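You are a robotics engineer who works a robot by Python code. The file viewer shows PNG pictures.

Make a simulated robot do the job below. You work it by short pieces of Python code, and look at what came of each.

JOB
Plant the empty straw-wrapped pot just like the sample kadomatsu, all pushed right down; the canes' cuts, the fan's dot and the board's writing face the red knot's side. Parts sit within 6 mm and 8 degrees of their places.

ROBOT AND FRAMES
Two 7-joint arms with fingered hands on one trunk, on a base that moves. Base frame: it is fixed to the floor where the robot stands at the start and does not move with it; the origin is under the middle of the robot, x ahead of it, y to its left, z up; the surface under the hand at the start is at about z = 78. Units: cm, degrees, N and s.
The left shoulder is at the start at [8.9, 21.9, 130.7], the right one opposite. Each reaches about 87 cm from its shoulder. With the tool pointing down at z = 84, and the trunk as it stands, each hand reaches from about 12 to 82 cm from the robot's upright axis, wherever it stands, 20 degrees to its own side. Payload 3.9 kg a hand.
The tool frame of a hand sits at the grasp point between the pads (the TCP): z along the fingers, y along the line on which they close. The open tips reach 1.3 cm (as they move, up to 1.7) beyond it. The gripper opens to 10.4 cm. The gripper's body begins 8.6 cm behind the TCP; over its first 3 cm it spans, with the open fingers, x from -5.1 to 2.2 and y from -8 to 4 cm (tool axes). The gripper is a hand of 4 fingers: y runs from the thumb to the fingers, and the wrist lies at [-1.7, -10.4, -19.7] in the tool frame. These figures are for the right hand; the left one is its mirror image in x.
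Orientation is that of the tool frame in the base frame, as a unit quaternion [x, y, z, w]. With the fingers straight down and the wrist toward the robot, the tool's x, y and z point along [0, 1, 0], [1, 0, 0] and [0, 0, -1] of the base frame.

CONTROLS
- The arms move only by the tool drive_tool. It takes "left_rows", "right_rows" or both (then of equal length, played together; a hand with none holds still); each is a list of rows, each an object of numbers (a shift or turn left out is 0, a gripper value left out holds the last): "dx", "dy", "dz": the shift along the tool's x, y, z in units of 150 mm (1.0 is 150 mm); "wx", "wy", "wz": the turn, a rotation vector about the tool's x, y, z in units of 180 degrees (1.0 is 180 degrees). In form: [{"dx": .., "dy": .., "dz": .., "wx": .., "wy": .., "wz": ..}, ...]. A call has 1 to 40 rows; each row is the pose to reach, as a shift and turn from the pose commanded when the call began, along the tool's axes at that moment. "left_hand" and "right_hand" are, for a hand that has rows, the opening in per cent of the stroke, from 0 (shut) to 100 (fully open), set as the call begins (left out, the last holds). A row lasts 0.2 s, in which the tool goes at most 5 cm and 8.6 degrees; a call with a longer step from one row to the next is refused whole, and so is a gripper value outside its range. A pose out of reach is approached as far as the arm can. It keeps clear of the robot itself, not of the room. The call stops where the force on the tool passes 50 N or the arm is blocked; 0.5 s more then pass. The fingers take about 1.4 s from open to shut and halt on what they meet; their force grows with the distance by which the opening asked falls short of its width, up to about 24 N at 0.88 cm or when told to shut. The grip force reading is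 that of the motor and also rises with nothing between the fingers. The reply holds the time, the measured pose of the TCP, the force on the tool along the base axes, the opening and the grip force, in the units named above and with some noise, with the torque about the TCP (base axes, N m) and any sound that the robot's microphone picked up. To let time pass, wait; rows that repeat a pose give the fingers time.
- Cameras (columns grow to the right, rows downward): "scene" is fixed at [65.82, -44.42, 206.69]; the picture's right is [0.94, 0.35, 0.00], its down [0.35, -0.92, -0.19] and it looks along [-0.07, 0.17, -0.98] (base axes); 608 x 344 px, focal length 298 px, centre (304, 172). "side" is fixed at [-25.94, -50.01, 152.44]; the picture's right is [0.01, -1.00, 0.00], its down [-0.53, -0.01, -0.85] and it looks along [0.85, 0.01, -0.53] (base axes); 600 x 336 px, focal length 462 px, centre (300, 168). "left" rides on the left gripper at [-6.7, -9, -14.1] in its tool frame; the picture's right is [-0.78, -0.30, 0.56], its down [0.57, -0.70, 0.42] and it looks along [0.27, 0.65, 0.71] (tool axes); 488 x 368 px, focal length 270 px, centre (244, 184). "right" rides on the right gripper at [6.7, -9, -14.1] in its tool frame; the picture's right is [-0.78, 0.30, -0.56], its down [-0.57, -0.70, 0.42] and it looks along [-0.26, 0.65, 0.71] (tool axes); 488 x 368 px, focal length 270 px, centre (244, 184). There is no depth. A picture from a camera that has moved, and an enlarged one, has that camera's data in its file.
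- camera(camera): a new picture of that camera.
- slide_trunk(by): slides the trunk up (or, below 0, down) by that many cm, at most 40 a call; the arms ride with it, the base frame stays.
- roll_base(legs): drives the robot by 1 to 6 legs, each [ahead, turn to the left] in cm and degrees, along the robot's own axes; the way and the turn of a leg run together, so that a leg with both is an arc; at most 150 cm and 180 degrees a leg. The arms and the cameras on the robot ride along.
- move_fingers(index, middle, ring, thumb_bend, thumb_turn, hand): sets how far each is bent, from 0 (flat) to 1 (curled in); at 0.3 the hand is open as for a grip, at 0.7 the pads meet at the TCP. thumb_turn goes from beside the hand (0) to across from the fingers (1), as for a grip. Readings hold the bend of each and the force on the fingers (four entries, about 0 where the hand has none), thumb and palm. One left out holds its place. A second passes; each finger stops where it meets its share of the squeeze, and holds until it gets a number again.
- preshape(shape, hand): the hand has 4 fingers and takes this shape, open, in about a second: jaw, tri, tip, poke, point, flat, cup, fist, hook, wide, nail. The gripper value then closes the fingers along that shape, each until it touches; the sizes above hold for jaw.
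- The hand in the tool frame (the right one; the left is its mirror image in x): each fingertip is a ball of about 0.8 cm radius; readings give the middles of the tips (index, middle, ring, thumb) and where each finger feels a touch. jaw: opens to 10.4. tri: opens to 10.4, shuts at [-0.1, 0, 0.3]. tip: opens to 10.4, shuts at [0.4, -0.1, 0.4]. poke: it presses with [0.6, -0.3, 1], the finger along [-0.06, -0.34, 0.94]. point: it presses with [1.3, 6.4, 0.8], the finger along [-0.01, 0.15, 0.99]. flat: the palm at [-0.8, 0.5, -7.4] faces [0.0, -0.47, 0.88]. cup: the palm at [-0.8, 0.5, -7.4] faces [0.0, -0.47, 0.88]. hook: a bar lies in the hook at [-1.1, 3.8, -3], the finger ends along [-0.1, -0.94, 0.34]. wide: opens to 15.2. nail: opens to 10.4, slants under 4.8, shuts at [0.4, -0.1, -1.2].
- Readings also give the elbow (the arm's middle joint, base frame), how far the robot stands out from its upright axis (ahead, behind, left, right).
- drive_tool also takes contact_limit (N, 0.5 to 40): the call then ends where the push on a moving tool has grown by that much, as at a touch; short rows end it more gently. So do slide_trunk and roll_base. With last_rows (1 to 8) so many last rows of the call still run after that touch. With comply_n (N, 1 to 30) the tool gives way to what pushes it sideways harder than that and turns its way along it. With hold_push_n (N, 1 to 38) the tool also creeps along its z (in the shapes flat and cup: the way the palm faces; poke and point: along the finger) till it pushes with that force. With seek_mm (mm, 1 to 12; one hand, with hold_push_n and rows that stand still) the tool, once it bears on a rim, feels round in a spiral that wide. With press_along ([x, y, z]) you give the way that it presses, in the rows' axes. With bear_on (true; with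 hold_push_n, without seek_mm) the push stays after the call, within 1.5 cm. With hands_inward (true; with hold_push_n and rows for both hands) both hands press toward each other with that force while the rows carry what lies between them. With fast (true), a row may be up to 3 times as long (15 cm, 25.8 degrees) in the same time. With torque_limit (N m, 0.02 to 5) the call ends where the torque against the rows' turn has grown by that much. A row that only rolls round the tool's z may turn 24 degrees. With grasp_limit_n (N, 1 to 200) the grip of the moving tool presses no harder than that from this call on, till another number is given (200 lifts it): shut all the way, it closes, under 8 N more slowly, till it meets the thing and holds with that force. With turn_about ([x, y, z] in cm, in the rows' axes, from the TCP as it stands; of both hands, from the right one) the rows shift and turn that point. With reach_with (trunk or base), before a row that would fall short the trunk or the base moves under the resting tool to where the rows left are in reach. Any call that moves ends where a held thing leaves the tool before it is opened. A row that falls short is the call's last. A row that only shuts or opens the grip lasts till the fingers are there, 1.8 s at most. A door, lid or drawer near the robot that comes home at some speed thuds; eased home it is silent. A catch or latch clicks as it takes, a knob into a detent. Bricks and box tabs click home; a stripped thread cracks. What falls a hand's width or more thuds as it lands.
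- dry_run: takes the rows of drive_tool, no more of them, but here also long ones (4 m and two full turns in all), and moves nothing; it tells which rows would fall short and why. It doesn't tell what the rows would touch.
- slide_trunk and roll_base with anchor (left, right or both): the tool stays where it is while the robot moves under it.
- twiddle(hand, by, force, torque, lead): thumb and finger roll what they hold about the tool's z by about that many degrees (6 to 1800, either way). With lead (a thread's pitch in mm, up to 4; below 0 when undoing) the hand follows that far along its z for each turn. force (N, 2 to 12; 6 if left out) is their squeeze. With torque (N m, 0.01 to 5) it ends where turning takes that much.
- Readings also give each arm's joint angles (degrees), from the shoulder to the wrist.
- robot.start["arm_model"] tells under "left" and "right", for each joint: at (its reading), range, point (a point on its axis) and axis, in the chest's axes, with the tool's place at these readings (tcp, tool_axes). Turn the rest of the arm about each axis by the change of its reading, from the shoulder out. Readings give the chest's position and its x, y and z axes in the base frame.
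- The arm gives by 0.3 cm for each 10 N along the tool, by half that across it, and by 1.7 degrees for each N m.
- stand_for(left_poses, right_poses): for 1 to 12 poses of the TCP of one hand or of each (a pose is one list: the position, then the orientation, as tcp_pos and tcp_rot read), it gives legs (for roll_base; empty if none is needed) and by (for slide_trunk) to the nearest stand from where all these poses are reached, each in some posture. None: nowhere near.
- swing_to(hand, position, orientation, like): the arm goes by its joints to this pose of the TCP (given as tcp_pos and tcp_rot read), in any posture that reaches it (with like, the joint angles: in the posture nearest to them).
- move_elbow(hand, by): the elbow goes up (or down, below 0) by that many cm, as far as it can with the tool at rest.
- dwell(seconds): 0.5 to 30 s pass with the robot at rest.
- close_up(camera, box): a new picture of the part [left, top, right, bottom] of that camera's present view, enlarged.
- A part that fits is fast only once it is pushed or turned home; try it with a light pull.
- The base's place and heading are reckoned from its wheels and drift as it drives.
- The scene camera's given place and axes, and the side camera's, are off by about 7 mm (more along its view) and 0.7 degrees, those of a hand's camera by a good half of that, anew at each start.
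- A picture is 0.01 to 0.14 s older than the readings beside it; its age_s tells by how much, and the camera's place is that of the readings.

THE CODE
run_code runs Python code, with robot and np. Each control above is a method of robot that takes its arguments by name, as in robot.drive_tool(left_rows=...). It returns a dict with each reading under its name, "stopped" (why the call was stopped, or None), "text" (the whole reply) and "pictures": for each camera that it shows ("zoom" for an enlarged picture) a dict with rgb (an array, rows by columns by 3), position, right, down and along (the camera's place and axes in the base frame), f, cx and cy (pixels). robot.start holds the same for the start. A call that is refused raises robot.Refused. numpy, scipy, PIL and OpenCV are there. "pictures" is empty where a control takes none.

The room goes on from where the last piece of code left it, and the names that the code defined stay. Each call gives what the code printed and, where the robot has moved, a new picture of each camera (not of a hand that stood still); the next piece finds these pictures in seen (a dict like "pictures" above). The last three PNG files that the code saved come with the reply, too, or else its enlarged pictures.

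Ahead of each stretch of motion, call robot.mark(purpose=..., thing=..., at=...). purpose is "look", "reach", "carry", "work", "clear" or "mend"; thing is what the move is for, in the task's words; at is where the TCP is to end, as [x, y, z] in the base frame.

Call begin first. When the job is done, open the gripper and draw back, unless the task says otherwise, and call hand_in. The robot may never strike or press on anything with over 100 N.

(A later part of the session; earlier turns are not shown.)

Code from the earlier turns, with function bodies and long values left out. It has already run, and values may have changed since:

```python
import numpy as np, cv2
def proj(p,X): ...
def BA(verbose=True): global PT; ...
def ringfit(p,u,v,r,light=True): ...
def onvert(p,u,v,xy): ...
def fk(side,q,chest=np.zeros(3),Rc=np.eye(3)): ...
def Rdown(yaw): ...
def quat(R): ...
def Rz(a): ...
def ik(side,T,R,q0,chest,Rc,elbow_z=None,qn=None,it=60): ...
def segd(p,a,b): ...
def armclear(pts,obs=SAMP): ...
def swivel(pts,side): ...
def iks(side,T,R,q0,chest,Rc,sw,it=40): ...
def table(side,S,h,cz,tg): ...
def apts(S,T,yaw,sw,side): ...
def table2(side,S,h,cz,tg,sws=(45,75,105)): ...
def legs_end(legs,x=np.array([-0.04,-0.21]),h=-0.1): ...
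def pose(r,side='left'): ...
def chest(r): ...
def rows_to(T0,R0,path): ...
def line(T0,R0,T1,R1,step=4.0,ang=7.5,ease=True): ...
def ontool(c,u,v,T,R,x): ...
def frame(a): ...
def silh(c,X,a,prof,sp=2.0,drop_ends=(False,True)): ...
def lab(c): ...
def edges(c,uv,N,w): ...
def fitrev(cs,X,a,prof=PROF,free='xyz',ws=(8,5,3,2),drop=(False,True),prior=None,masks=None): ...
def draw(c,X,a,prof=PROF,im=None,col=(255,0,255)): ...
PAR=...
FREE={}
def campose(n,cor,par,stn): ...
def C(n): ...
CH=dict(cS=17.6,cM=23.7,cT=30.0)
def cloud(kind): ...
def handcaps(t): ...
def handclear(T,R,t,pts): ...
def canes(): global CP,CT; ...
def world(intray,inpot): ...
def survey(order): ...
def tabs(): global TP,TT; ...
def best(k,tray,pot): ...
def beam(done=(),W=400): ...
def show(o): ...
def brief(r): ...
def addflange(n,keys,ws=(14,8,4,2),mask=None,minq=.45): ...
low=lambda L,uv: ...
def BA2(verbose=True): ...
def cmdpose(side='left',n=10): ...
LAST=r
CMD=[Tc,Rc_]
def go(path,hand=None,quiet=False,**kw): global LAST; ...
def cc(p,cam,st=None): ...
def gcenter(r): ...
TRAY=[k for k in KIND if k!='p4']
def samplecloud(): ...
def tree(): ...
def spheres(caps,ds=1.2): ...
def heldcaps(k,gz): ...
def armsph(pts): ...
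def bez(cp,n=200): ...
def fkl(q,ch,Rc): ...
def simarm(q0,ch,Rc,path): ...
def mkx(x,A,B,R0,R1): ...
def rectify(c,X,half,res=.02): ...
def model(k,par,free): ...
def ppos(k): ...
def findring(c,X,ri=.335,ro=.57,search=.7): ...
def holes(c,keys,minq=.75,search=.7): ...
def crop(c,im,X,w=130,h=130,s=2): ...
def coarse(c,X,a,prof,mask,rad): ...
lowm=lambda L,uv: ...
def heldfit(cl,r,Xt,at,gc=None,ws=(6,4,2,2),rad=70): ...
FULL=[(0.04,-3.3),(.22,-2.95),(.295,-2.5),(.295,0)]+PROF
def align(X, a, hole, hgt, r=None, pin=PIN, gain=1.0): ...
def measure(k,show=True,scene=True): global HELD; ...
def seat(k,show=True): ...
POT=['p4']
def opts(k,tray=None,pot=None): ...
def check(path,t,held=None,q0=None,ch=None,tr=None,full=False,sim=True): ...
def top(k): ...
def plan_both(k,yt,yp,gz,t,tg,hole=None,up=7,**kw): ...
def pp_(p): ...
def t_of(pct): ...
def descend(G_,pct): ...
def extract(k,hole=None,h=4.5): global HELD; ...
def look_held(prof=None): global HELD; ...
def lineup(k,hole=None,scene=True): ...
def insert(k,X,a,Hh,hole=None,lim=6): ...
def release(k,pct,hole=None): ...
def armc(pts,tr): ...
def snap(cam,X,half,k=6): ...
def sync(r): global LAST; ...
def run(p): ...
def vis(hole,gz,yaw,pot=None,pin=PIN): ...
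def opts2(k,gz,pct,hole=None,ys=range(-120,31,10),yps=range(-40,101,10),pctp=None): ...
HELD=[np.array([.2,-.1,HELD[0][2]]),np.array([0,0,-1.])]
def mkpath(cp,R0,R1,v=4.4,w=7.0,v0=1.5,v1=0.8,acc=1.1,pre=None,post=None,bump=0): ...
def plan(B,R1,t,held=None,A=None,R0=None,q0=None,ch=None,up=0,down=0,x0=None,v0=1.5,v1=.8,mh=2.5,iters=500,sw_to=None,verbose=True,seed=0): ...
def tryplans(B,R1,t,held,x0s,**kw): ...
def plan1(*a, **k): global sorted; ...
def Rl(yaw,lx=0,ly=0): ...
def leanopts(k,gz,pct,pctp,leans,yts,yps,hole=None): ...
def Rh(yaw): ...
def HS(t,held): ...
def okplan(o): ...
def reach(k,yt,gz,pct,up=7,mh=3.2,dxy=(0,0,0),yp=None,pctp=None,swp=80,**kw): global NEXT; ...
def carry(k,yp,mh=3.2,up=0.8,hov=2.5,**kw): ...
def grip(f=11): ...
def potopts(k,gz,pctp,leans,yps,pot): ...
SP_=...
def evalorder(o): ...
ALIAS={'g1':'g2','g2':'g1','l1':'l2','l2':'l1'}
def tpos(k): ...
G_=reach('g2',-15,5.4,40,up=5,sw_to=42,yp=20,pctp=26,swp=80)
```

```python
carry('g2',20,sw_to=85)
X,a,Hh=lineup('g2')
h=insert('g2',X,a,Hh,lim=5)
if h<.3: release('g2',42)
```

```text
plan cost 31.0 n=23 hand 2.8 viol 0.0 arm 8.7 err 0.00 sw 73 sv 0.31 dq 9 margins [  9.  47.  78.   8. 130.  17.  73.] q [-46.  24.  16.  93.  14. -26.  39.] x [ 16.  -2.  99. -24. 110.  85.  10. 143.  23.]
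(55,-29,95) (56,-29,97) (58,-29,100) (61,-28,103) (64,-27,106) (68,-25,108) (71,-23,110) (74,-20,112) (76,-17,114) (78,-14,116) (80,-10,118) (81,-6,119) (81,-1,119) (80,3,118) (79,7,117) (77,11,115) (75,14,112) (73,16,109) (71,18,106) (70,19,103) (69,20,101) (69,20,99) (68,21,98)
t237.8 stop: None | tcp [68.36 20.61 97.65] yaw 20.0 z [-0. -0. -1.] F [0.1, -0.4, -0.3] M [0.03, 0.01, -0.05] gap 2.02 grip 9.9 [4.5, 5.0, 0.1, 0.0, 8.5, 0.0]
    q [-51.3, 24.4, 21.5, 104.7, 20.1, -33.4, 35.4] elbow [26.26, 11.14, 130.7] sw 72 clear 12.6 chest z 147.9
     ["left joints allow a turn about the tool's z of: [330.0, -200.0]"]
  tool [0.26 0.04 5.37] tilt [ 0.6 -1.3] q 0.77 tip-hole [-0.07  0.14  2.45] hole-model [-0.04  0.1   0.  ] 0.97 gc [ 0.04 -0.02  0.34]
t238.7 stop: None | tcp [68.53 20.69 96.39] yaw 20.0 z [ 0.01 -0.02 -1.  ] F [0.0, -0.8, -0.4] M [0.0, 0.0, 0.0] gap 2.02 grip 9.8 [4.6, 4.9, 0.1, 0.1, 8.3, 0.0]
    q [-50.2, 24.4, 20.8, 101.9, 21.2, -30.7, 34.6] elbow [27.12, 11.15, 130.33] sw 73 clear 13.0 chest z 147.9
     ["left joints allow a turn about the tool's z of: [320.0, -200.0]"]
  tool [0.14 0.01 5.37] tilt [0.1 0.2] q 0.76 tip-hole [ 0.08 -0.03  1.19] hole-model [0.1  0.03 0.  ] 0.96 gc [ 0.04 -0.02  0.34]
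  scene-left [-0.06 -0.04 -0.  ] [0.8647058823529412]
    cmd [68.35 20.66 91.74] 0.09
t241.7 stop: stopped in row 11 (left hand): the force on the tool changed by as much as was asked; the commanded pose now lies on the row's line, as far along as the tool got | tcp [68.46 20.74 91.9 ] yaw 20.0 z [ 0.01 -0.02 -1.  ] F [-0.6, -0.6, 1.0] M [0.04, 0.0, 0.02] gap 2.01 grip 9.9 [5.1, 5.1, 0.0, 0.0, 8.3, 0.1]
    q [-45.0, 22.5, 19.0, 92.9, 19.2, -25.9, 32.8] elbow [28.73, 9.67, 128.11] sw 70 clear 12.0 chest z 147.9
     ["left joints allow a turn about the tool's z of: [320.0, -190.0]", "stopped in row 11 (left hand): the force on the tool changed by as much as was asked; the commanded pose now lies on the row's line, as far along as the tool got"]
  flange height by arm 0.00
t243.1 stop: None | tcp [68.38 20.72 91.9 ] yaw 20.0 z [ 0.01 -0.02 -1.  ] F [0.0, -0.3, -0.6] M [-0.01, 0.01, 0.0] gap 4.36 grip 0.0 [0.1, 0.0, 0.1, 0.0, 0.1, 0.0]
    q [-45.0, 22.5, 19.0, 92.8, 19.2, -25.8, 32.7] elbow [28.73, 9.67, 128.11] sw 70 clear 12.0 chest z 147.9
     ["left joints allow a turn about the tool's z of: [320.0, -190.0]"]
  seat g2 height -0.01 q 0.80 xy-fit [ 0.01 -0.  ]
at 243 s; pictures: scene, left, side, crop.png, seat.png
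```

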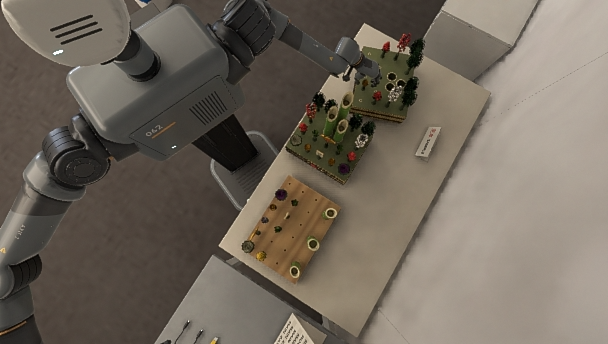

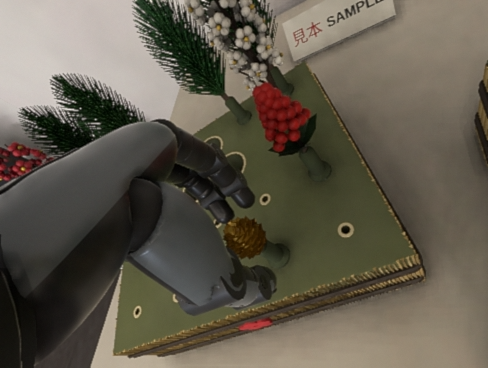

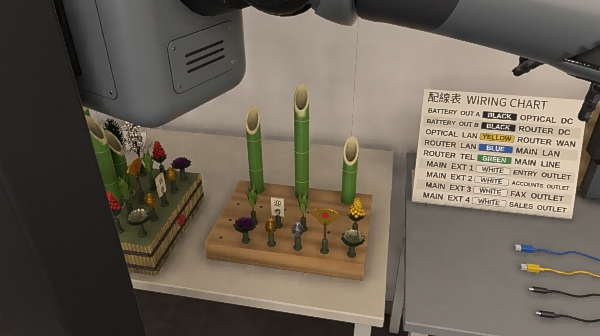

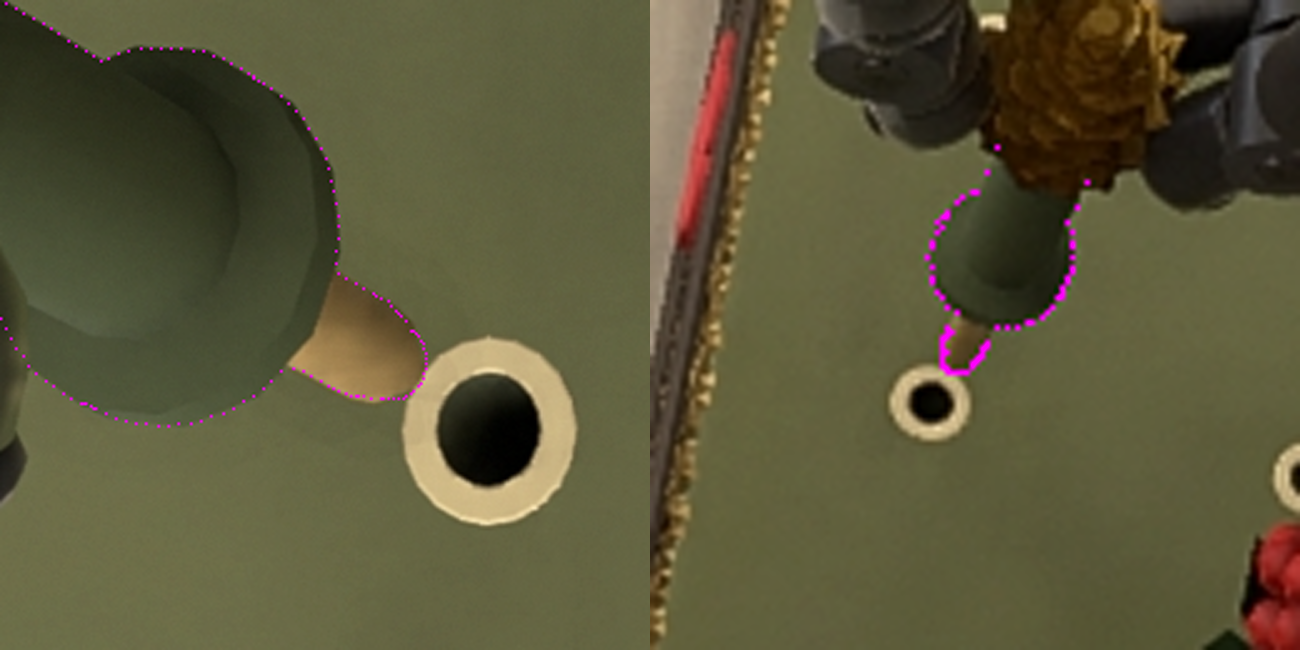

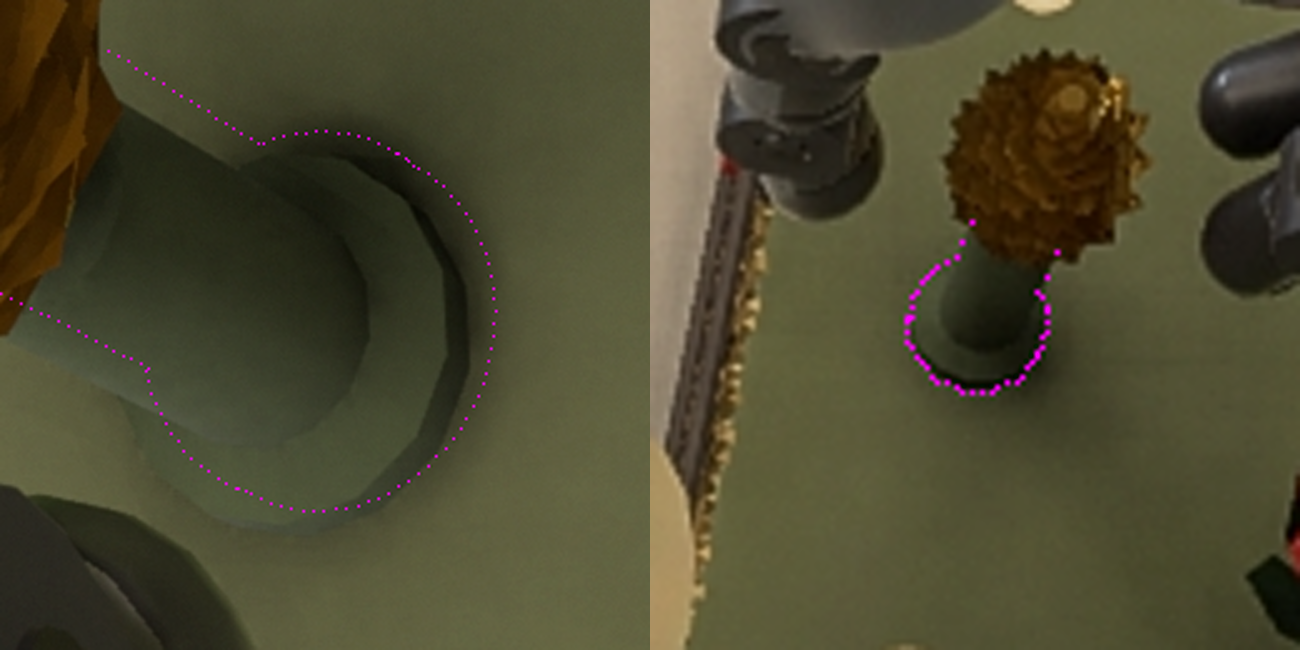

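```python
opts2('l2',8.3,43,ys=range(-60,21,10),yps=range(0,61,10))
G_=reach('l2',-30,8.3,43,up=4,sw_to=42,yp=30,pctp=30,swp=80)
descend(G_,43); grip(10); extract('l2')
```

```text
l2 tray -60:0.9 -50:1.4 -40:2.0 -30:2.2 -20:2.1 -10:2.0 0:2.1 10:2.2 20:2.5
l2 pot  0:1.5/v2.2 10:1.4/v2.5 20:1.4/v2.2 30:1.7/v1.8 40:2.0/v1.4 50:2.0/v1.0 60:1.5/v0.7
plan cost 30.4 n=25 hand 0.5 viol 0.0 arm 7.5 err 0.00 sw 32 sv 0.39 dq 9 margins [ 12.  46.  83.   8. 134.  35.  90.] q [ -1.  33. -64.  99. -26. -57.  82.] x [  5.  18.  91.  -2. 139.  93. -34. 114.  -4.]
(68,21,94) (68,21,97) (70,19,100) (71,17,104) (73,15,107) (75,12,110) (77,9,112) (78,5,114) (80,2,116) (81,-2,118) (81,-6,119) (82,-10,119) (82,-15,120) (81,-19,119) (79,-23,118) (77,-26,117) (75,-29,115) (72,-32,113) (69,-34,111) (66,-35,108) (63,-36,105) (61,-36,102) (61,-36,100) (60,-36,98) (60,-36,97)
plan cost 29.0 n=23 hand 1.9 viol 0.0 arm 8.7 err 0.00 sw 70 sv 0.33 dq 8 margins [ 10.  55.  83.  10. 140.  28.  92.] q [-41.  32.  16.  92.  10. -35.  57.] x [ 11.  22.  96.  -4. 120.  79. -10. 112.  19.]
(60,-36,93) (60,-36,96) (61,-36,100) (63,-34,103) (66,-31,105) (68,-28,107) (71,-25,109) (73,-22,111) (76,-19,112) (77,-15,114) (79,-11,115) (80,-7,116) (80,-3,116) (79,1,116) (78,5,116) (77,9,116) (76,13,114) (75,17,112) (74,20,109) (74,21,106) (74,21,104) (74,22,102) (74,22,101)
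t248.5 stop: None | tcp [ 60.26 -36.46  96.82] yaw -29.9 z [ 0.  0. -1.] F [0.0, -0.3, -1.0] M [0.0, 0.02, 0.01] gap 4.42 grip 0.0 [0.0, 0.1, 0.1, 0.0, 0.0, 0.0]
    q [-2.4, 35.9, -61.9, 111.0, -22.3, -64.6, 75.6] elbow [48.3, 3.78, 122.98] sw 31 clear 8.0 chest z 147.9
     ["left joints allow a turn about the tool's z of: [100.0, -90.0]"]
t251.3 stop: None | tcp [ 60.11 -36.54  91.17] yaw -29.9 z [-0.  0. -1.] F [0.9, 0.1, -0.2] M [0.04, 0.01, 0.01] gap 4.48 grip 0.0 [0.1, 0.1, 0.0, 0.0, 0.0, 0.0]
    q [-1.7, 32.9, -63.3, 99.3, -25.9, -57.0, 80.8] elbow [47.97, 2.8, 122.4] sw 31 clear 7.1 chest z 147.8
     ["left joints allow a turn about the tool's z of: [360.0, -80.0]"]
t253.3 stop: None | tcp [ 60.11 -36.54  91.18] yaw -29.9 z [-0.  0. -1.] F [0.0, 0.4, -0.5] M [0.0, 0.03, 0.04] gap 2.68 grip 8.7 [4.0, 3.2, 0.0, 0.0, 7.2, 0.0]
    q [-1.8, 32.9, -63.3, 99.3, -25.9, -57.0, 80.8] elbow [47.97, 2.8, 122.4] sw 31 clear 7.2 chest z 147.8
     ["left joints allow a turn about the tool's z of: [360.0, -80.0]"]
  tips [[-0.8, 2.16, 0.45], [1.08, 2.12, 0.38], [2.94, -0.62, -6.17], [0.03, -2.2, 0.32]] touch [[-0.67, 1.55, 0.43], [0.96, 1.45, 0.38], None, [-0.14, -1.59, 0.28]] (array([0.1 , 0.07, 0.38]), np.float64(2.272523090084315))
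  held0 [0.19 0.13 8.33]
t255.6 stop: None | tcp [ 60.23 -36.49  95.62] yaw -29.9 z [-0.  0. -1.] F [0.1, 0.9, 0.1] M [-0.04, 0.0, 0.01] gap 2.62 grip 10.3 [4.9, 4.3, 0.0, 0.0, 9.1, 0.0]
    q [-2.7, 35.2, -61.7, 108.8, -23.0, -62.9, 76.2] elbow [48.13, 3.43, 122.52] sw 31 clear 7.9 chest z 147.8
     ["left joints allow a turn about the tool's z of: [300.0, -80.0]"]
  left-cam tool [0.17 0.08 8.25] [ 0.01  0.   -1.  ] 0.82 | fixed [0.24 0.41 8.49] [ 0.    0.01 -1.  ] [0.99 1.  ] gc [0.01 0.05 0.38]
at 256 s; pictures: scene, left, side, held.png
```

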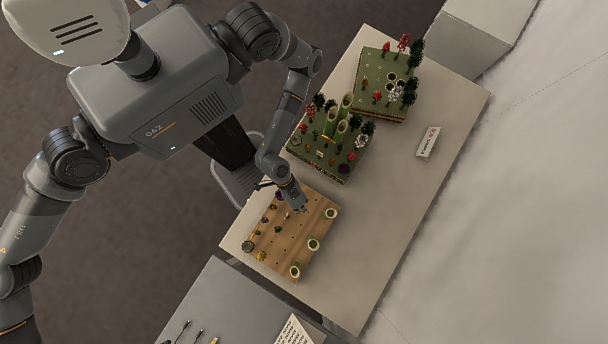

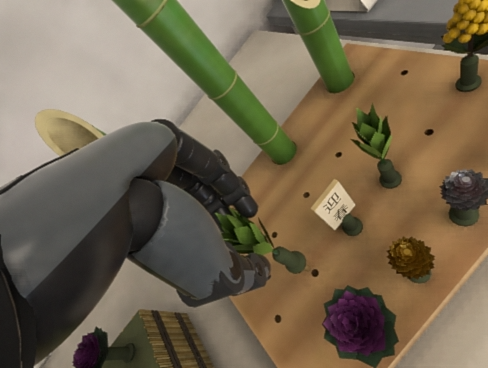

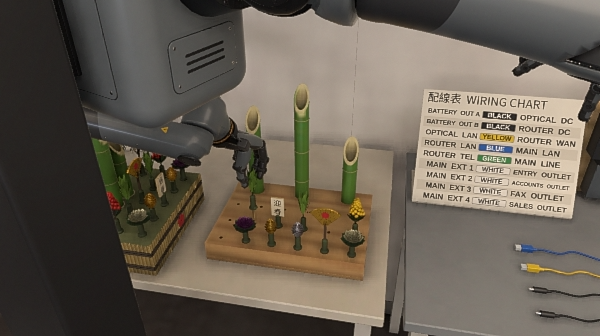

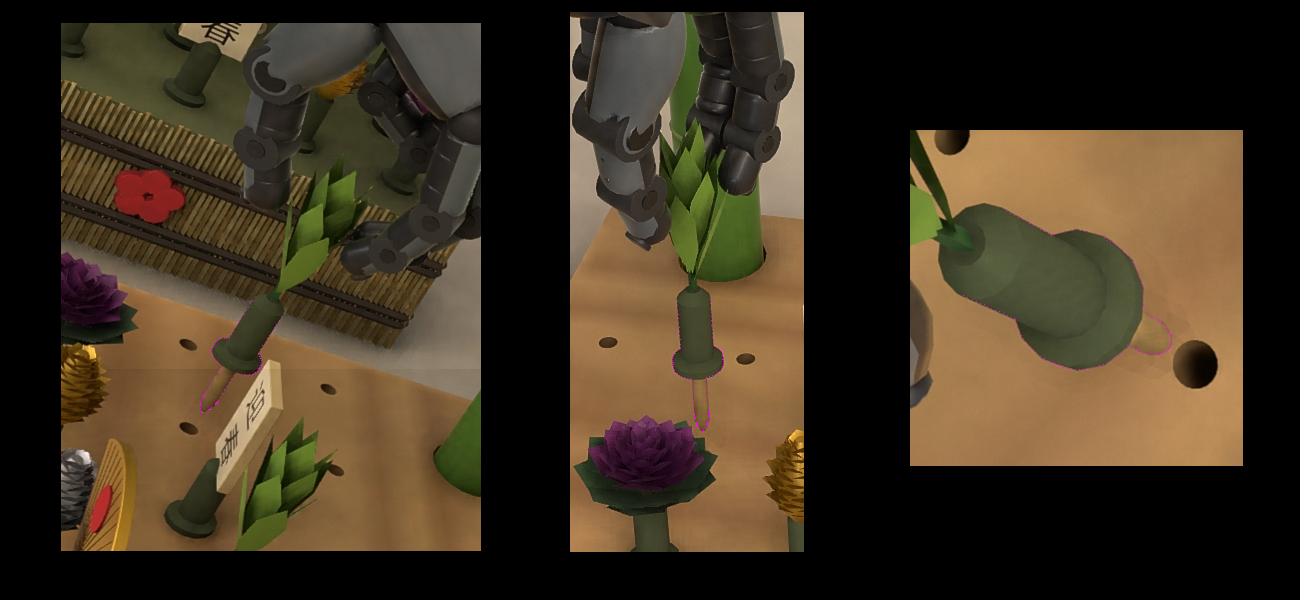

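```python
carry('l2',30,sw_to=85)
X,a,Hh=lineup('l2')
h=insert('l2',X,a,Hh,lim=5)
if h<.3: release('l2',44)
```

```text
plan cost 28.7 n=22 hand 1.7 viol 0.0 arm 8.7 err 0.00 sw 71 sv 0.33 dq 8 margins [  9.  56.  86.  11. 140.  33.  92.] q [-42.  33.  15.  92.   9. -35.  58.] x [  7.  20.  99.   1. 121.  78.  -6. 115.  16.]
(60,-36,97) (62,-35,99) (64,-33,102) (66,-30,104) (69,-27,106) (71,-24,108) (74,-21,109) (76,-18,111) (78,-15,112) (79,-11,114) (80,-7,115) (80,-3,116) (80,2,116) (79,6,116) (78,10,116) (76,14,115) (75,17,112) (74,19,109) (74,21,106) (74,21,104) (74,21,102) (74,22,101)
t260.4 stop: None | tcp [ 73.85  21.48 100.46] yaw 29.8 z [-0.  0. -1.] F [0.4, -1.0, -0.9] M [0.0, 0.0, -0.03] gap 2.62 grip 10.1 [4.7, 4.4, 0.1, 0.0, 8.7, 0.0]
    q [-44.6, 29.1, 23.1, 103.3, 15.1, -44.1, 48.8] elbow [30.24, 12.27, 129.54] sw 65 clear 11.1 chest z 147.8
     ["left joints allow a turn about the tool's z of: [350.0, -180.0]"]
  tool [0.11 0.19 8.25] tilt [-0.9 -0.1] q 0.86 tip-hole [ 0.12 -0.1   2.38] hole-model [0.01 0.11 0.  ] 0.98 gc [-0.05  0.04  0.36]
t261.2 stop: None | tcp [73.96 21.73 99.33] yaw 30.0 z [-0.01 -0.   -1.  ] F [-0.8, -0.2, -0.2] M [-0.05, 0.0, -0.01] gap 2.62 grip 9.8 [4.9, 4.5, 0.0, 0.0, 8.5, 0.0]
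    q [-43.2, 29.4, 22.4, 100.8, 15.6, -43.5, 48.2] elbow [31.43, 11.9, 129.54] sw 65 clear 11.0 chest z 147.8
     ["left joints allow a turn about the tool's z of: [40.0, -180.0]"]
  tool [-0.01  0.03  8.25] tilt [-0.2  0.1] q 0.82 tip-hole [ 0.03 -0.03  1.25] hole-model [-0.02  0.04  0.  ] 0.95 gc [-0.05  0.04  0.36]
  scene-left [ 0.06 -0.06 -0.  ] [0.8764705882352941]
    cmd [73.92 21.69 94.82] 0.1
t264.2 stop: stopped in row 11 (left hand): the force on the tool changed by as much as was asked; the commanded pose now lies on the row's line, as far along as the tool got | tcp [73.94 21.67 94.6 ] yaw 30.0 z [-0.01 -0.   -1.  ] F [-0.7, -0.6, -0.2] M [-0.03, 0.01, 0.01] gap 2.45 grip 9.0 [4.3, 3.7, 0.1, 0.1, 7.2, 0.1]
    q [-38.4, 26.9, 20.1, 92.0, 11.9, -38.2, 47.7] elbow [32.75, 10.45, 127.49] sw 62 clear 10.0 chest z 147.8
     ["left joints allow a turn about the tool's z of: [40.0, -160.0]", "stopped in row 11 (left hand): the force on the tool changed by as much as was asked; the commanded pose now lies on the row's line, as far along as the tool got"]
  flange height by arm -0.18
t265.7 stop: None | tcp [73.95 21.57 94.78] yaw 29.8 z [-0.01 -0.   -1.  ] F [-0.2, -0.5, 0.6] M [0.0, -0.01, 0.0] gap 4.43 grip 0.0 [0.1, 0.0, 0.0, 0.0, 0.0, 0.1]
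    q [-38.4, 27.0, 20.2, 92.0, 11.9, -38.2, 47.7] elbow [32.94, 10.49, 127.18] sw 62 clear 10.0 chest z 148.0
     ["left joints allow a turn about the tool's z of: [40.0, -160.0]"]
  seat l2 height 0.07 q 0.47 xy-fit [ 0.06 -0.01]
at 266 s; pictures: scene, left, side, crop.png, seat.png
```

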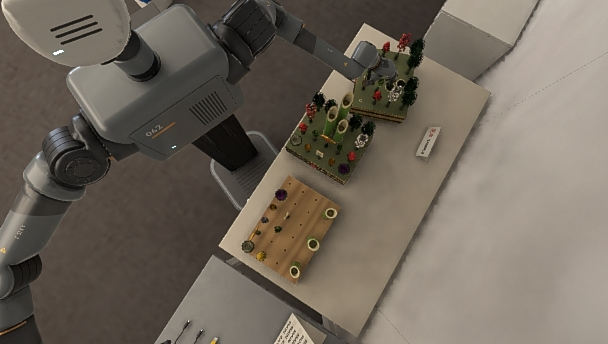

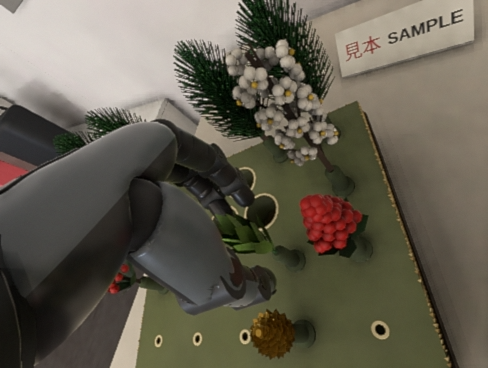

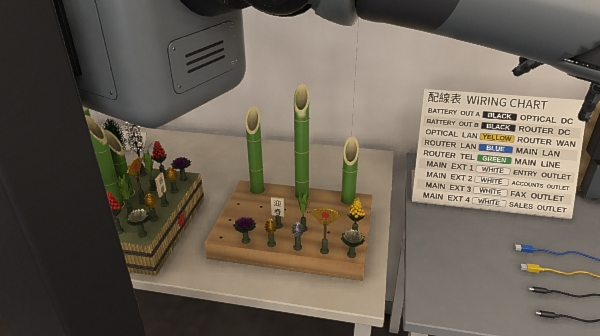

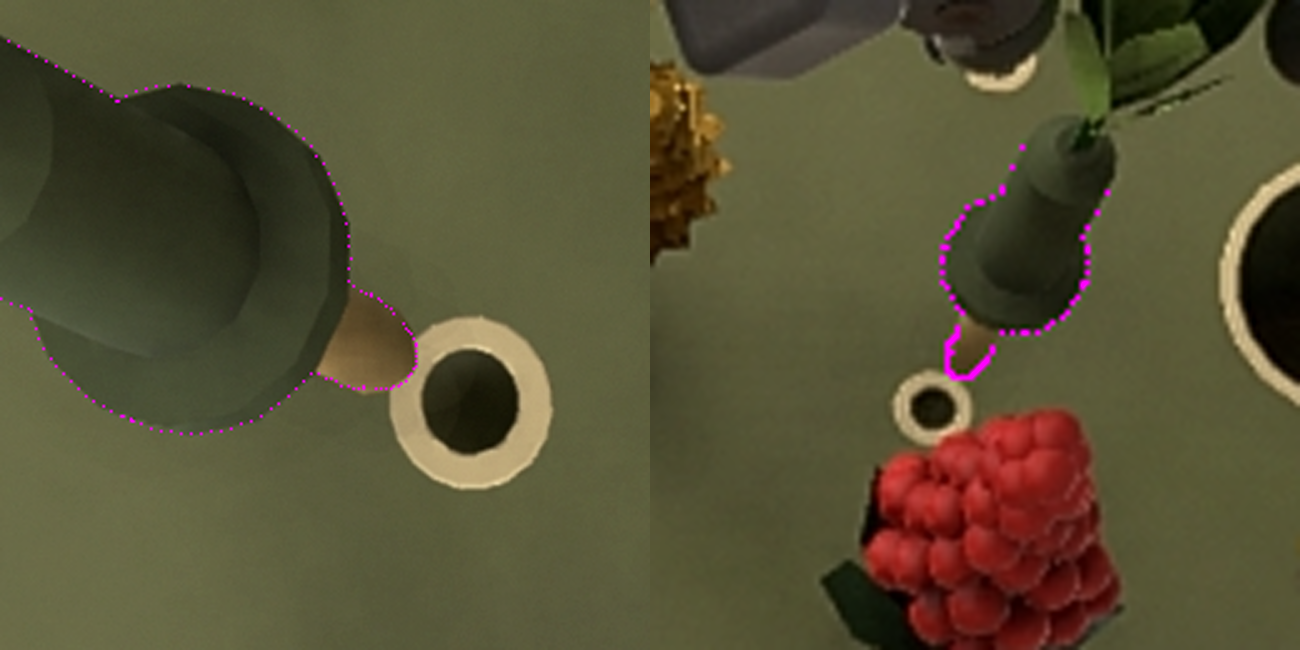

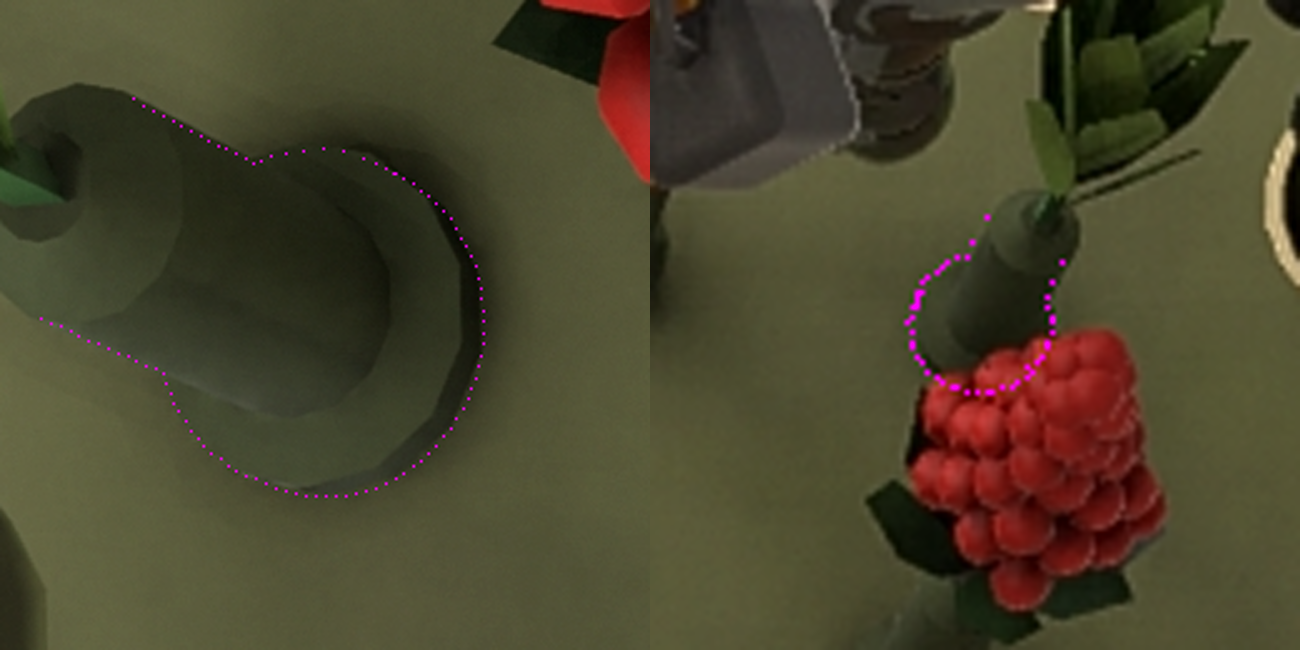

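```python
opts2('pc',5.2,62,ys=range(-90,11,10),yps=range(-130,-94,5),pctp=56)
G_=reach('pc',-45,5.2,62,up=5,sw_to=42,yp=-115,pctp=48,swp=70)
descend(G_,62); grip(10); extract('pc')
```

```text
pc tray -90:-0.3 -80:-0.3 -70:0.0 -60:0.6 -50:1.2 -40:1.9 -30:2.5 -20:2.7 -10:3.0 0:3.4 10:3.7
pc pot  -130:0.7/v1.6 -125:0.9/v1.5 -120:0.9/v1.4 -115:1.0/v1.4 -110:0.7/v1.5 -105:0.4/v1.5 -100:0.2/v1.7 -95:-0.0/v1.8
plan cost 34.5 n=27 hand 0.6 viol 0.0 arm 8.2 err 0.00 sw 27 sv 0.32 dq 10 margins [ 15.  51.  79.   9. 131.  38.  95.] q [ -6.  35. -68.  96. -33. -45.  77.] x [ 27.  18.  87.  -6. 128.  97. -39. 117.  -0.]
(74,22,97) (74,22,100) (74,21,104) (74,20,108) (75,19,112) (76,16,116) (78,13,118) (79,9,120) (80,5,121) (81,1,122) (82,-4,122) (82,-8,122) (82,-12,121) (82,-17,120) (80,-21,119) (79,-24,118) (76,-28,116) (73,-30,114) (70,-32,112) (67,-34,109) (63,-35,107) (60,-35,104) (57,-35,101) (55,-35,98) (54,-35,95) (54,-35,93) (54,-35,92)
plan cost 48.9 n=23 hand 1.0 viol 0.0 arm 6.8 err 0.23 sw 116 sv 0.19 dq 14 margins [ 21.  27.  79.   8. 124.  41.  97.] q [-11.  67. -40.  40. -40.  74.  23.] x [ 12.  16.  62.  -2. 103. 107. -21. 128.  -1.]
(54,-35,90) (54,-35,93) (54,-34,97) (55,-32,100) (57,-29,102) (60,-26,104) (62,-23,106) (65,-20,107) (68,-18,109) (71,-15,110) (74,-13,112) (77,-10,113) (79,-7,115) (80,-3,115) (79,1,114) (77,5,113) (75,8,111) (73,11,108) (72,13,105) (70,14,103) (70,15,100) (69,15,99) (69,15,98)
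t271.5 stop: None | tcp [ 54.02 -35.24  91.9 ] yaw -45.0 z [-0.01  0.   -1.  ] F [-0.6, -0.2, 0.5] M [0.02, -0.01, -0.03] gap 4.53 grip 0.1 [0.0, 0.0, 0.0, 0.0, 0.0, 0.1]
    q [-6.7, 37.5, -66.7, 105.9, -29.0, -50.5, 71.7] elbow [46.43, 5.72, 123.23] sw 27 clear 9.5 chest z 147.9
     ["left joints allow a turn about the tool's z of: [260.0, -90.0]"]
t273.5 stop: None | tcp [ 53.9  -35.29  87.91] yaw -45.0 z [-0.01  0.   -1.  ] F [0.6, -0.7, -0.3] M [-0.02, 0.02, -0.01] gap 6.42 grip 0.1 [0.0, 0.0, 0.0, 0.0, 0.0, 0.0]
    q [-6.8, 33.9, -66.4, 96.6, -32.8, -45.1, 75.3] elbow [45.64, 4.39, 122.36] sw 25 clear 8.3 chest z 147.9
     ["left joints allow a turn about the tool's z of: [280.0, -80.0]"]
t275.5 stop: None | tcp [ 53.93 -35.37  88.07] yaw -45.0 z [-0.  0. -1.] F [-0.1, -0.5, 2.3] M [-0.01, -0.02, -0.01] gap 4.24 grip 9.8 [5.5, 4.2, 0.0, 0.0, 9.6, 0.0]
    q [-6.8, 33.9, -66.4, 96.7, -32.9, -45.1, 75.3] elbow [45.59, 4.37, 122.39] sw 25 clear 8.3 chest z 147.9
     ["left joints allow a turn about the tool's z of: [280.0, -80.0]"]
  tips [[-0.8, 2.95, 0.39], [1.18, 2.8, 0.43], [3.01, -0.72, -6.26], [-0.01, -3.21, 0.23]] touch [[-0.87, 2.31, 0.62], [0.85, 2.28, 0.57], None, [0.08, -2.68, 0.52]] (array([-0.03, -0.08,  0.35]), np.float64(3.127665905580747))
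  held0 [-0.   -0.02  5.22]
t277.7 stop: None | tcp [ 54.05 -35.44  92.69] yaw -45.0 z [-0.01 -0.   -1.  ] F [-0.9, 0.7, -0.4] M [0.01, -0.01, -0.01] gap 4.2 grip 10.2 [5.5, 3.9, 0.0, 0.0, 9.4, 0.0]
    q [-7.0, 37.9, -66.5, 107.5, -28.5, -51.5, 70.9] elbow [46.56, 5.79, 123.37] sw 27 clear 9.7 chest z 147.9
     ["left joints allow a turn about the tool's z of: [250.0, -90.0]"]
  left-cam tool [ 0.18 -0.26  5.22] [-0.    0.01 -1.  ] 0.68 | fixed [ 0.25 -0.    5.44] [-0.01  0.01 -1.  ] [0.94 0.94] gc [-0.03 -0.08  0.35]
at 278 s; pictures: scene, left, side, held.png
```

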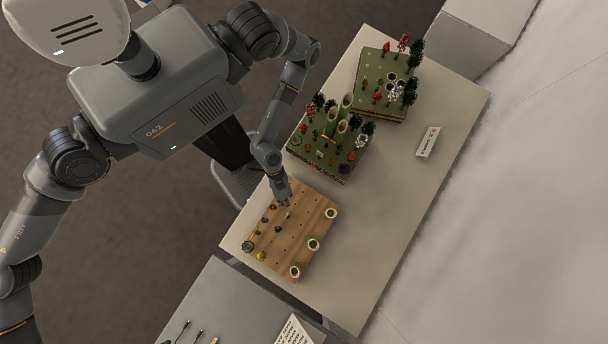

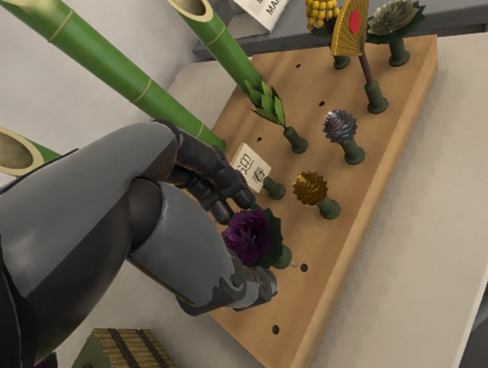

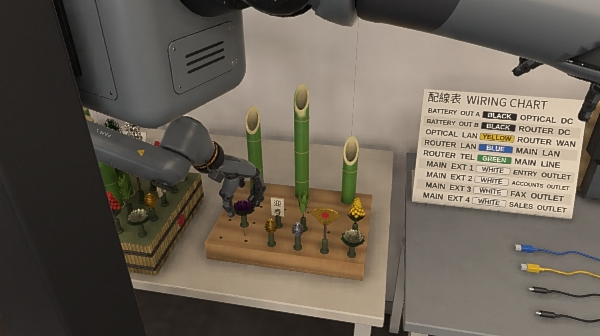

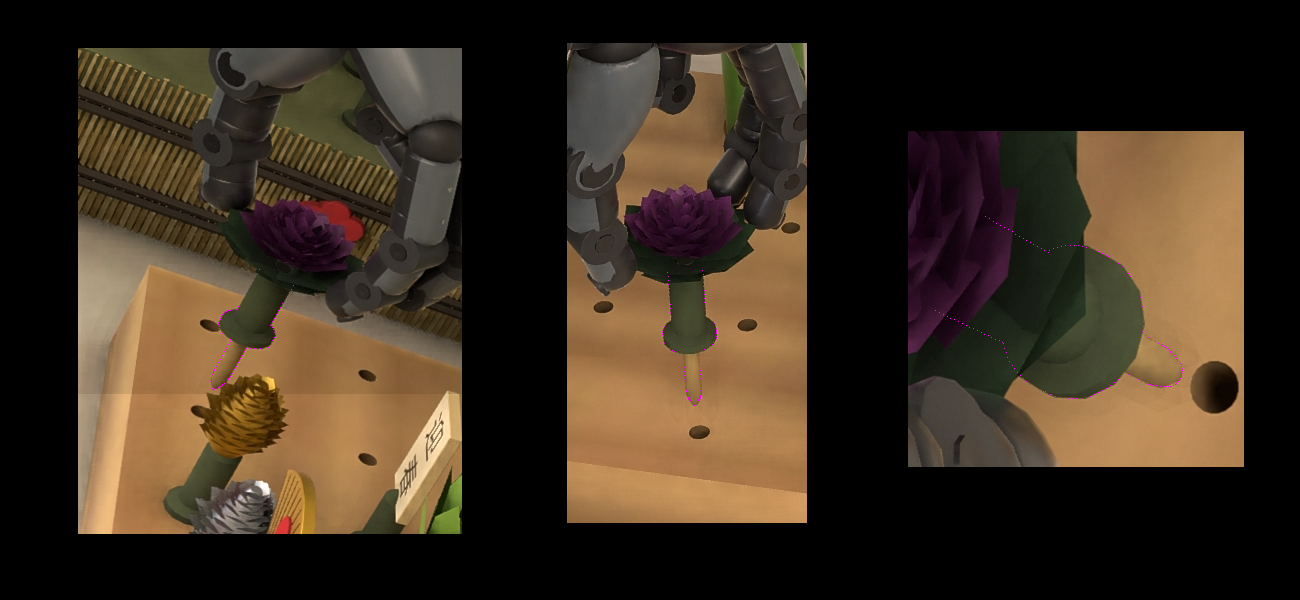

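```python
R1=Rdown(-115); B=ppos('pc')-R1@HELD[0]; cand=[]
for i,x0 in enumerate([NEXT,[12,16,90,-20,115,95,5,125,50],[12,25,85,-25,125,85,10,135,30],[12,16,75,-20,125,95,0,135,-30]]):
    p,o=plan1(B,R1,3.1,('pc',5.2),x0=x0,seed=i,up=.8,down=5.8,mh=3.2,v0=1.2,iters=350); pp_(p); print('  j6',o['Q'][:,5].round()); cand.append((o['cost'],i,p,o))
```

```text
plan cost 24.4 n=21 hand 1.2 viol 0.0 arm 6.9 err 0.03 sw 133 sv 0.20 dq 12 margins [ 49.  30.  81.  12. 136.  47. 102.] q [ -5.  74. -63.  45. -21.  68.  18.] x [  7.  18.  62.  -3.  99. 103. -23. 129.   0.]
(54,-35,94) (55,-34,96) (56,-31,98) (58,-28,100) (61,-25,102) (64,-22,104) (67,-19,106) (70,-17,108) (72,-14,110) (75,-11,112) (77,-8,114) (78,-4,115) (78,0,115) (76,4,114) (75,8,112) (73,10,109) (71,13,106) (70,14,103) (69,15,101) (69,15,99) (69,15,98)
  j6 [-53. -53. -50. -44. -36. -26. -14.  -2.  10.  22.  33.  44.  52.  57.  60.  62.  63.  64.  64.  65.  65.  66.  67.  68.]
plan cost 33.0 n=29 hand 1.2 viol 0.0 arm 6.9 err 0.01 sw 78 sv 0.25 dq 13 margins [32. 52. 81.  8. 64. 22. 43.] q [ -18.   49.   12.   63.   89.  -87. -129.] x [ -8.  14.  87. -39. 129.  94. -15. 125.  49.]
(54,-35,94) (54,-35,96) (55,-35,98) (57,-35,100) (59,-35,102) (62,-35,105) (65,-34,108) (68,-33,111) (71,-32,114) (74,-30,116) (76,-27,118) (78,-24,119) (80,-21,119) (80,-18,120) (81,-16,119) (81,-13,119) (80,-10,119) (80,-7,118) (79,-5,117) (78,-2,116) (77,1,115) (76,4,113) (74,7,111) (73,10,108) (71,12,105) (70,14,103) (69,15,100) (69,15,99) (69,15,98)
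  j6 [-54. -58. -64. -71. -77. -84. -89. -91. -92. -89. -85. -79. -74. -70. -68. -67. -68. -70. -74. -78. -82. -86. -90. -92. -93. -93. -92. -91. -90.
 -89. -88. -87.]
plan cost 32.9 n=29 hand 1.2 viol 0.0 arm 6.9 err 0.01 sw 78 sv 0.24 dq 13 margins [33. 51. 81.  9. 63. 23. 43.] q [ -19.   49.   11.   63.   90.  -87. -129.] x [ 12.   6.  99. -43. 129.  83.   2. 127.  50.]
(54,-35,94) (54,-35,96) (55,-36,98) (57,-36,100) (59,-36,102) (61,-35,105) (65,-35,108) (68,-34,111) (71,-32,113) (74,-30,115) (76,-27,117) (78,-24,118) (79,-21,119) (80,-18,119) (80,-16,119) (80,-13,119) (80,-10,118) (80,-8,118) (79,-5,117) (78,-2,116) (77,1,115) (76,4,113) (75,7,111) (73,10,108) (72,12,105) (70,14,103) (70,15,100) (69,15,99) (69,15,98)
  j6 [-54. -58. -64. -71. -77. -84. -89. -91. -91. -89. -84. -79. -74. -70. -67. -66. -67. -69. -73. -77. -81. -85. -89. -91. -92. -92. -91. -91. -90.
 -89. -88. -87.]
plan cost 33.1 n=28 hand 1.2 viol 0.0 arm 6.2 err 0.01 sw 86 sv 0.24 dq 13 margins [29. 62. 81.  8. 56. 28. 43.] q [ -19.   53.    6.   63.   96.  -84. -129.] x [ 16.  13.  88. -63. 142.  93. -14. 126.   0.]
(54,-35,94) (54,-36,97) (55,-36,100) (57,-37,104) (59,-38,108) (62,-39,111) (64,-40,114) (67,-40,117) (71,-39,120) (74,-38,122) (77,-35,124) (79,-32,125) (80,-28,125) (81,-23,124) (81,-19,123) (80,-15,122) (80,-11,121) (79,-7,119) (78,-4,117) (77,-0,115) (76,3,113) (74,7,111) (73,10,108) (71,12,105) (70,14,103) (69,15,100) (69,15,99) (69,15,98)
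  j6 [-53. -57. -61. -66. -69. -72. -74. -74. -73. -71. -68. -64. -62. -61. -62. -66. -70. -74. -78. -81. -84. -86. -87. -87. -87. -87. -86. -86. -85.
 -84. -84.]
at 278 s; pictures: none, as the robot has not moved
```

```python
run(cand[3][2]); print(LAST['left_fingertips'],LAST.get('left_touch'))
X,a,Hh=lineup('pc')
o=check([(CMD[0]-[0,0,z],CMD[1]) for z in(0,1.5,3,4.7)],3.6); print(o['hand'].round(1),o['arm'].round(1),o['mg'])
```

```text
t283.7 stop: None | tcp [68.96 15.05 97.55] yaw -115.1 z [ 0.   -0.01 -1.  ] F [0.0, 0.1, -1.3] M [0.02, -0.01, -0.01] gap 4.13 grip 9.9 [5.0, 3.7, 0.0, 0.0, 8.7, 0.0]
    q [-28.5, 54.4, 15.9, 76.6, 96.7, -88.1, -121.6] elbow [44.57, 16.04, 133.57] sw 84 clear 14.8 chest z 147.9
     ["left joints allow a turn about the tool's z of: [90.0, -170.0]"]
[[-0.96, 2.83, 0.4], [1.08, 2.74, 0.4], [2.99, -0.38, -6.44], [-0.01, -3.21, 0.23]] [[-0.9, 2.25, 0.57], [0.76, 2.31, 0.52], None, [-0.03, -2.65, 0.57]]
  tool [ 0.33 -0.39  5.22] tilt [-4.2  2. ] q 0.55 tip-hole [ 0.11 -0.07  2.51] hole-model [0.18 0.01 0.  ] 0.98 gc [-0.07 -0.12  0.34]
t284.6 stop: None | tcp [69.59 14.78 96.33] yaw -115.0 z [-0.07  0.04 -1.  ] F [0.6, -0.3, 0.1] M [-0.03, -0.02, 0.01] gap 4.13 grip 9.8 [5.2, 3.7, 0.0, 0.1, 8.6, 0.1]
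    q [-22.7, 54.9, 11.0, 71.6, 94.2, -89.5, -119.3] elbow [46.71, 15.14, 132.64] sw 83 clear 13.2 chest z 147.9
     ["left joints allow a turn about the tool's z of: [90.0, -330.0]"]
  tool [ 0.23 -0.41  5.48] tilt [-0.1 -5.1] q 0.53 tip-hole [0.05 0.28 1.04] hole-model [0.17 0.11 0.  ] 0.91 gc [-0.07 -0.12  0.34]
  scene-left [ 0.14 -0.37  0.  ] [0.46]
[2.1 1.8 1.4 1. ] [8.7 8.3 7.  5.4] [ 43.58  74.57 136.22  56.75  69.77  25.24  46.19]
at 285 s; pictures: scene, left, side, crop.png
```

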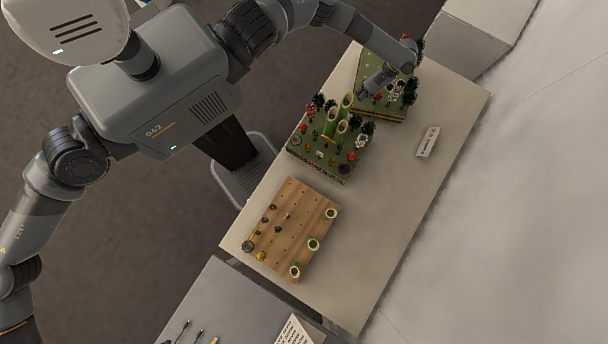

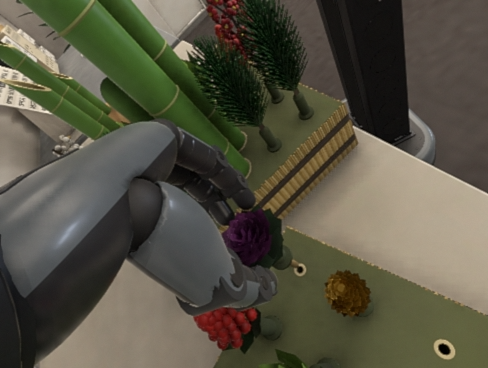

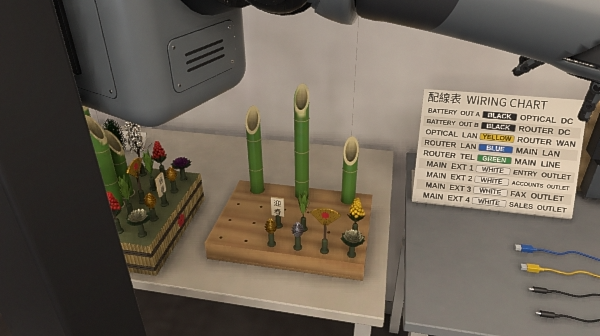

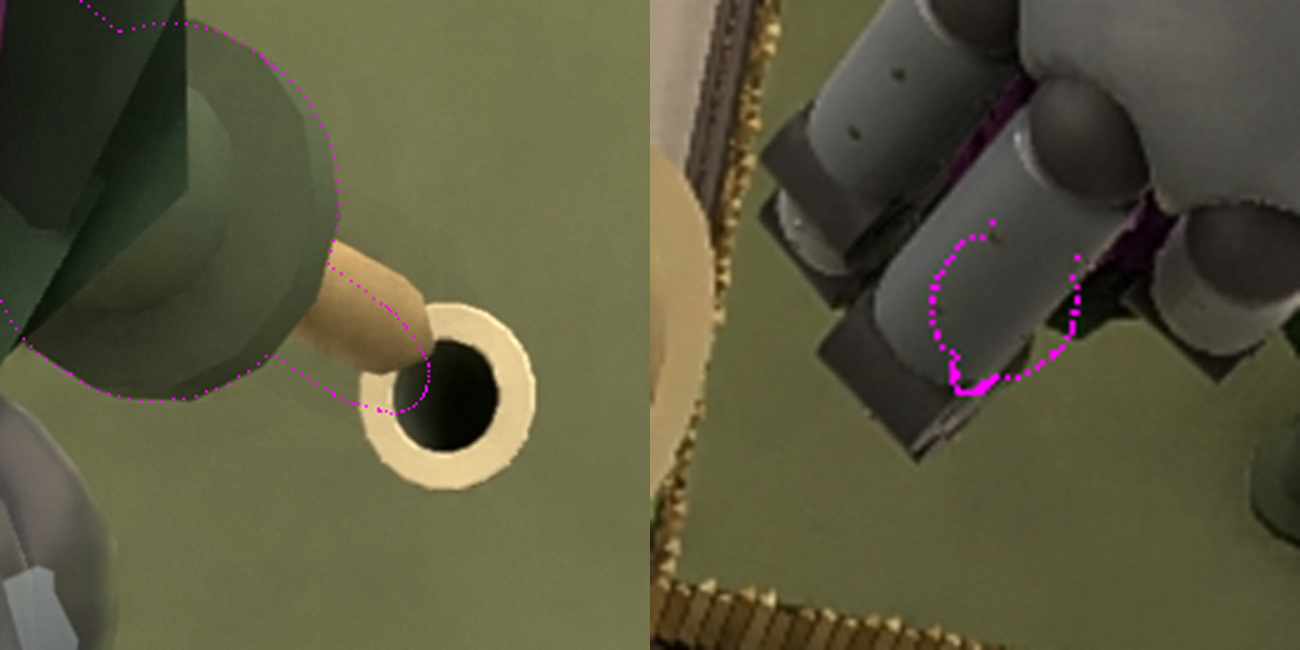

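```python
def heldfit(cl,r,Xt,at,gc=None,ws=(6,4,2,2),rad=70,verbose=False):
    T,R=pose(r); gc=gcenter(r)[0] if gc is None else gc
    def prior(X,a):
        x=R.T@(X-T); aa=R.T@a; g=x+aa*(gc[2]-x[2])/aa[2]
        return np.r_[np.tile((g-gc)[:2]/.3,4),np.tile((x[2]-Xt[2])/.1,100)]
    fl=lambda L,uv:(L[:,2]>-.01)&(L[:,2]<1.2)
    X0=coarse(cl,T+R@Xt,R@at,FULL,fl,rad); X0=T+R@((R.T@(X0-T))); 
    o_,d_=cl['position'],X0-cl['position']; s_=(Xt[2]-(R.T@(o_-T))[2])/(R.T@d_)[2]; X0=o_+s_*d_
    a0=T+R@gc-X0; a0/=np.linalg.norm(a0); res=[]
    for dx,dy in [(0,0),(3,0),(-3,0),(0,3),(0,-3),(3,3),(-3,3),(3,-3),(-3,-3)]:
        aa=a0+frame(a0)@np.radians([dx,dy,0])
        X,a,qq=fitrev([cl],X0,aa,FULL,free='xyzt',ws=(8,)+tuple(ws),prior=prior,masks=[lowm])
        L,N=silh(cl,X,a,FULL); uv=proj(cl,X+L@frame(a).T); o,g=edges(cl,uv,N,3); good=(np.abs(o)<1.6)&(g>.3)
        pin=L[:,2]<-.01; sp_=good[pin].mean() if pin.any() else 0; sf=good[~pin&(L[:,2]<.6)].mean()
        res.append((sp_+sf,len(res),X,a,sp_,sf))
        if verbose: print(dx,dy,R.T@(X-T),np.degrees(a[:2]).round(1),round(sp_,2),round(sf,2))
        elif sp_>.85 and sf>.7: break
    _,_,X,a,sp_,sf=max(res)
    return X,a,min(sp_,sf+.15)
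HELD=[np.array([.25,-.35,5.22]),np.array([0,0,-1.])]
T,R=pose(LAST); cl=snap('left',[T+R@HELD[0],ppos('pc')],25); heldfit(cl,LAST,*HELD,verbose=True)
X,a,Hh,qq=measure('pc',scene=False); print((R.T@a).round(3))
```

```text
0 0 [ 0.15 -0.52  5.23] [-0.2 -5.9] 0.52 0.68
3 0 [ 0.14 -0.5   5.23] [ 3.7 -2.8] 0.8 0.71
-3 0 [ 0.17 -0.5   5.23] [-3.  -2.8] 0.41 0.63
0 3 [ 0.16 -0.5   5.23] [-0.5 -1.9] 0.5 0.71
0 -3 [ 0.14 -0.53  5.23] [ 0.2 -6.5] 0.4 0.68
3 3 [ 0.14 -0.5   5.23] [ 3.7 -2.8] 0.79 0.71
-3 3 [ 0.17 -0.5   5.23] [-2.3 -2.3] 0.41 0.65
3 -3 [ 0.13 -0.52  5.23] [ 4.2 -5.7] 0.62 0.71
-3 -3 [ 0.15 -0.54  5.23] [-3.  -8.3] 0.46 0.58
  tool [ 0.14 -0.5   5.23] tilt [ 3.7 -2.9] q 0.84 tip-hole [-0.2   0.26  1.3 ] hole-model [0.17 0.11 0.  ] 0.91 gc [-0.07 -0.12  0.34]
[ 0.    0.01 -1.  ]
at 285 s; pictures: crop.png
```

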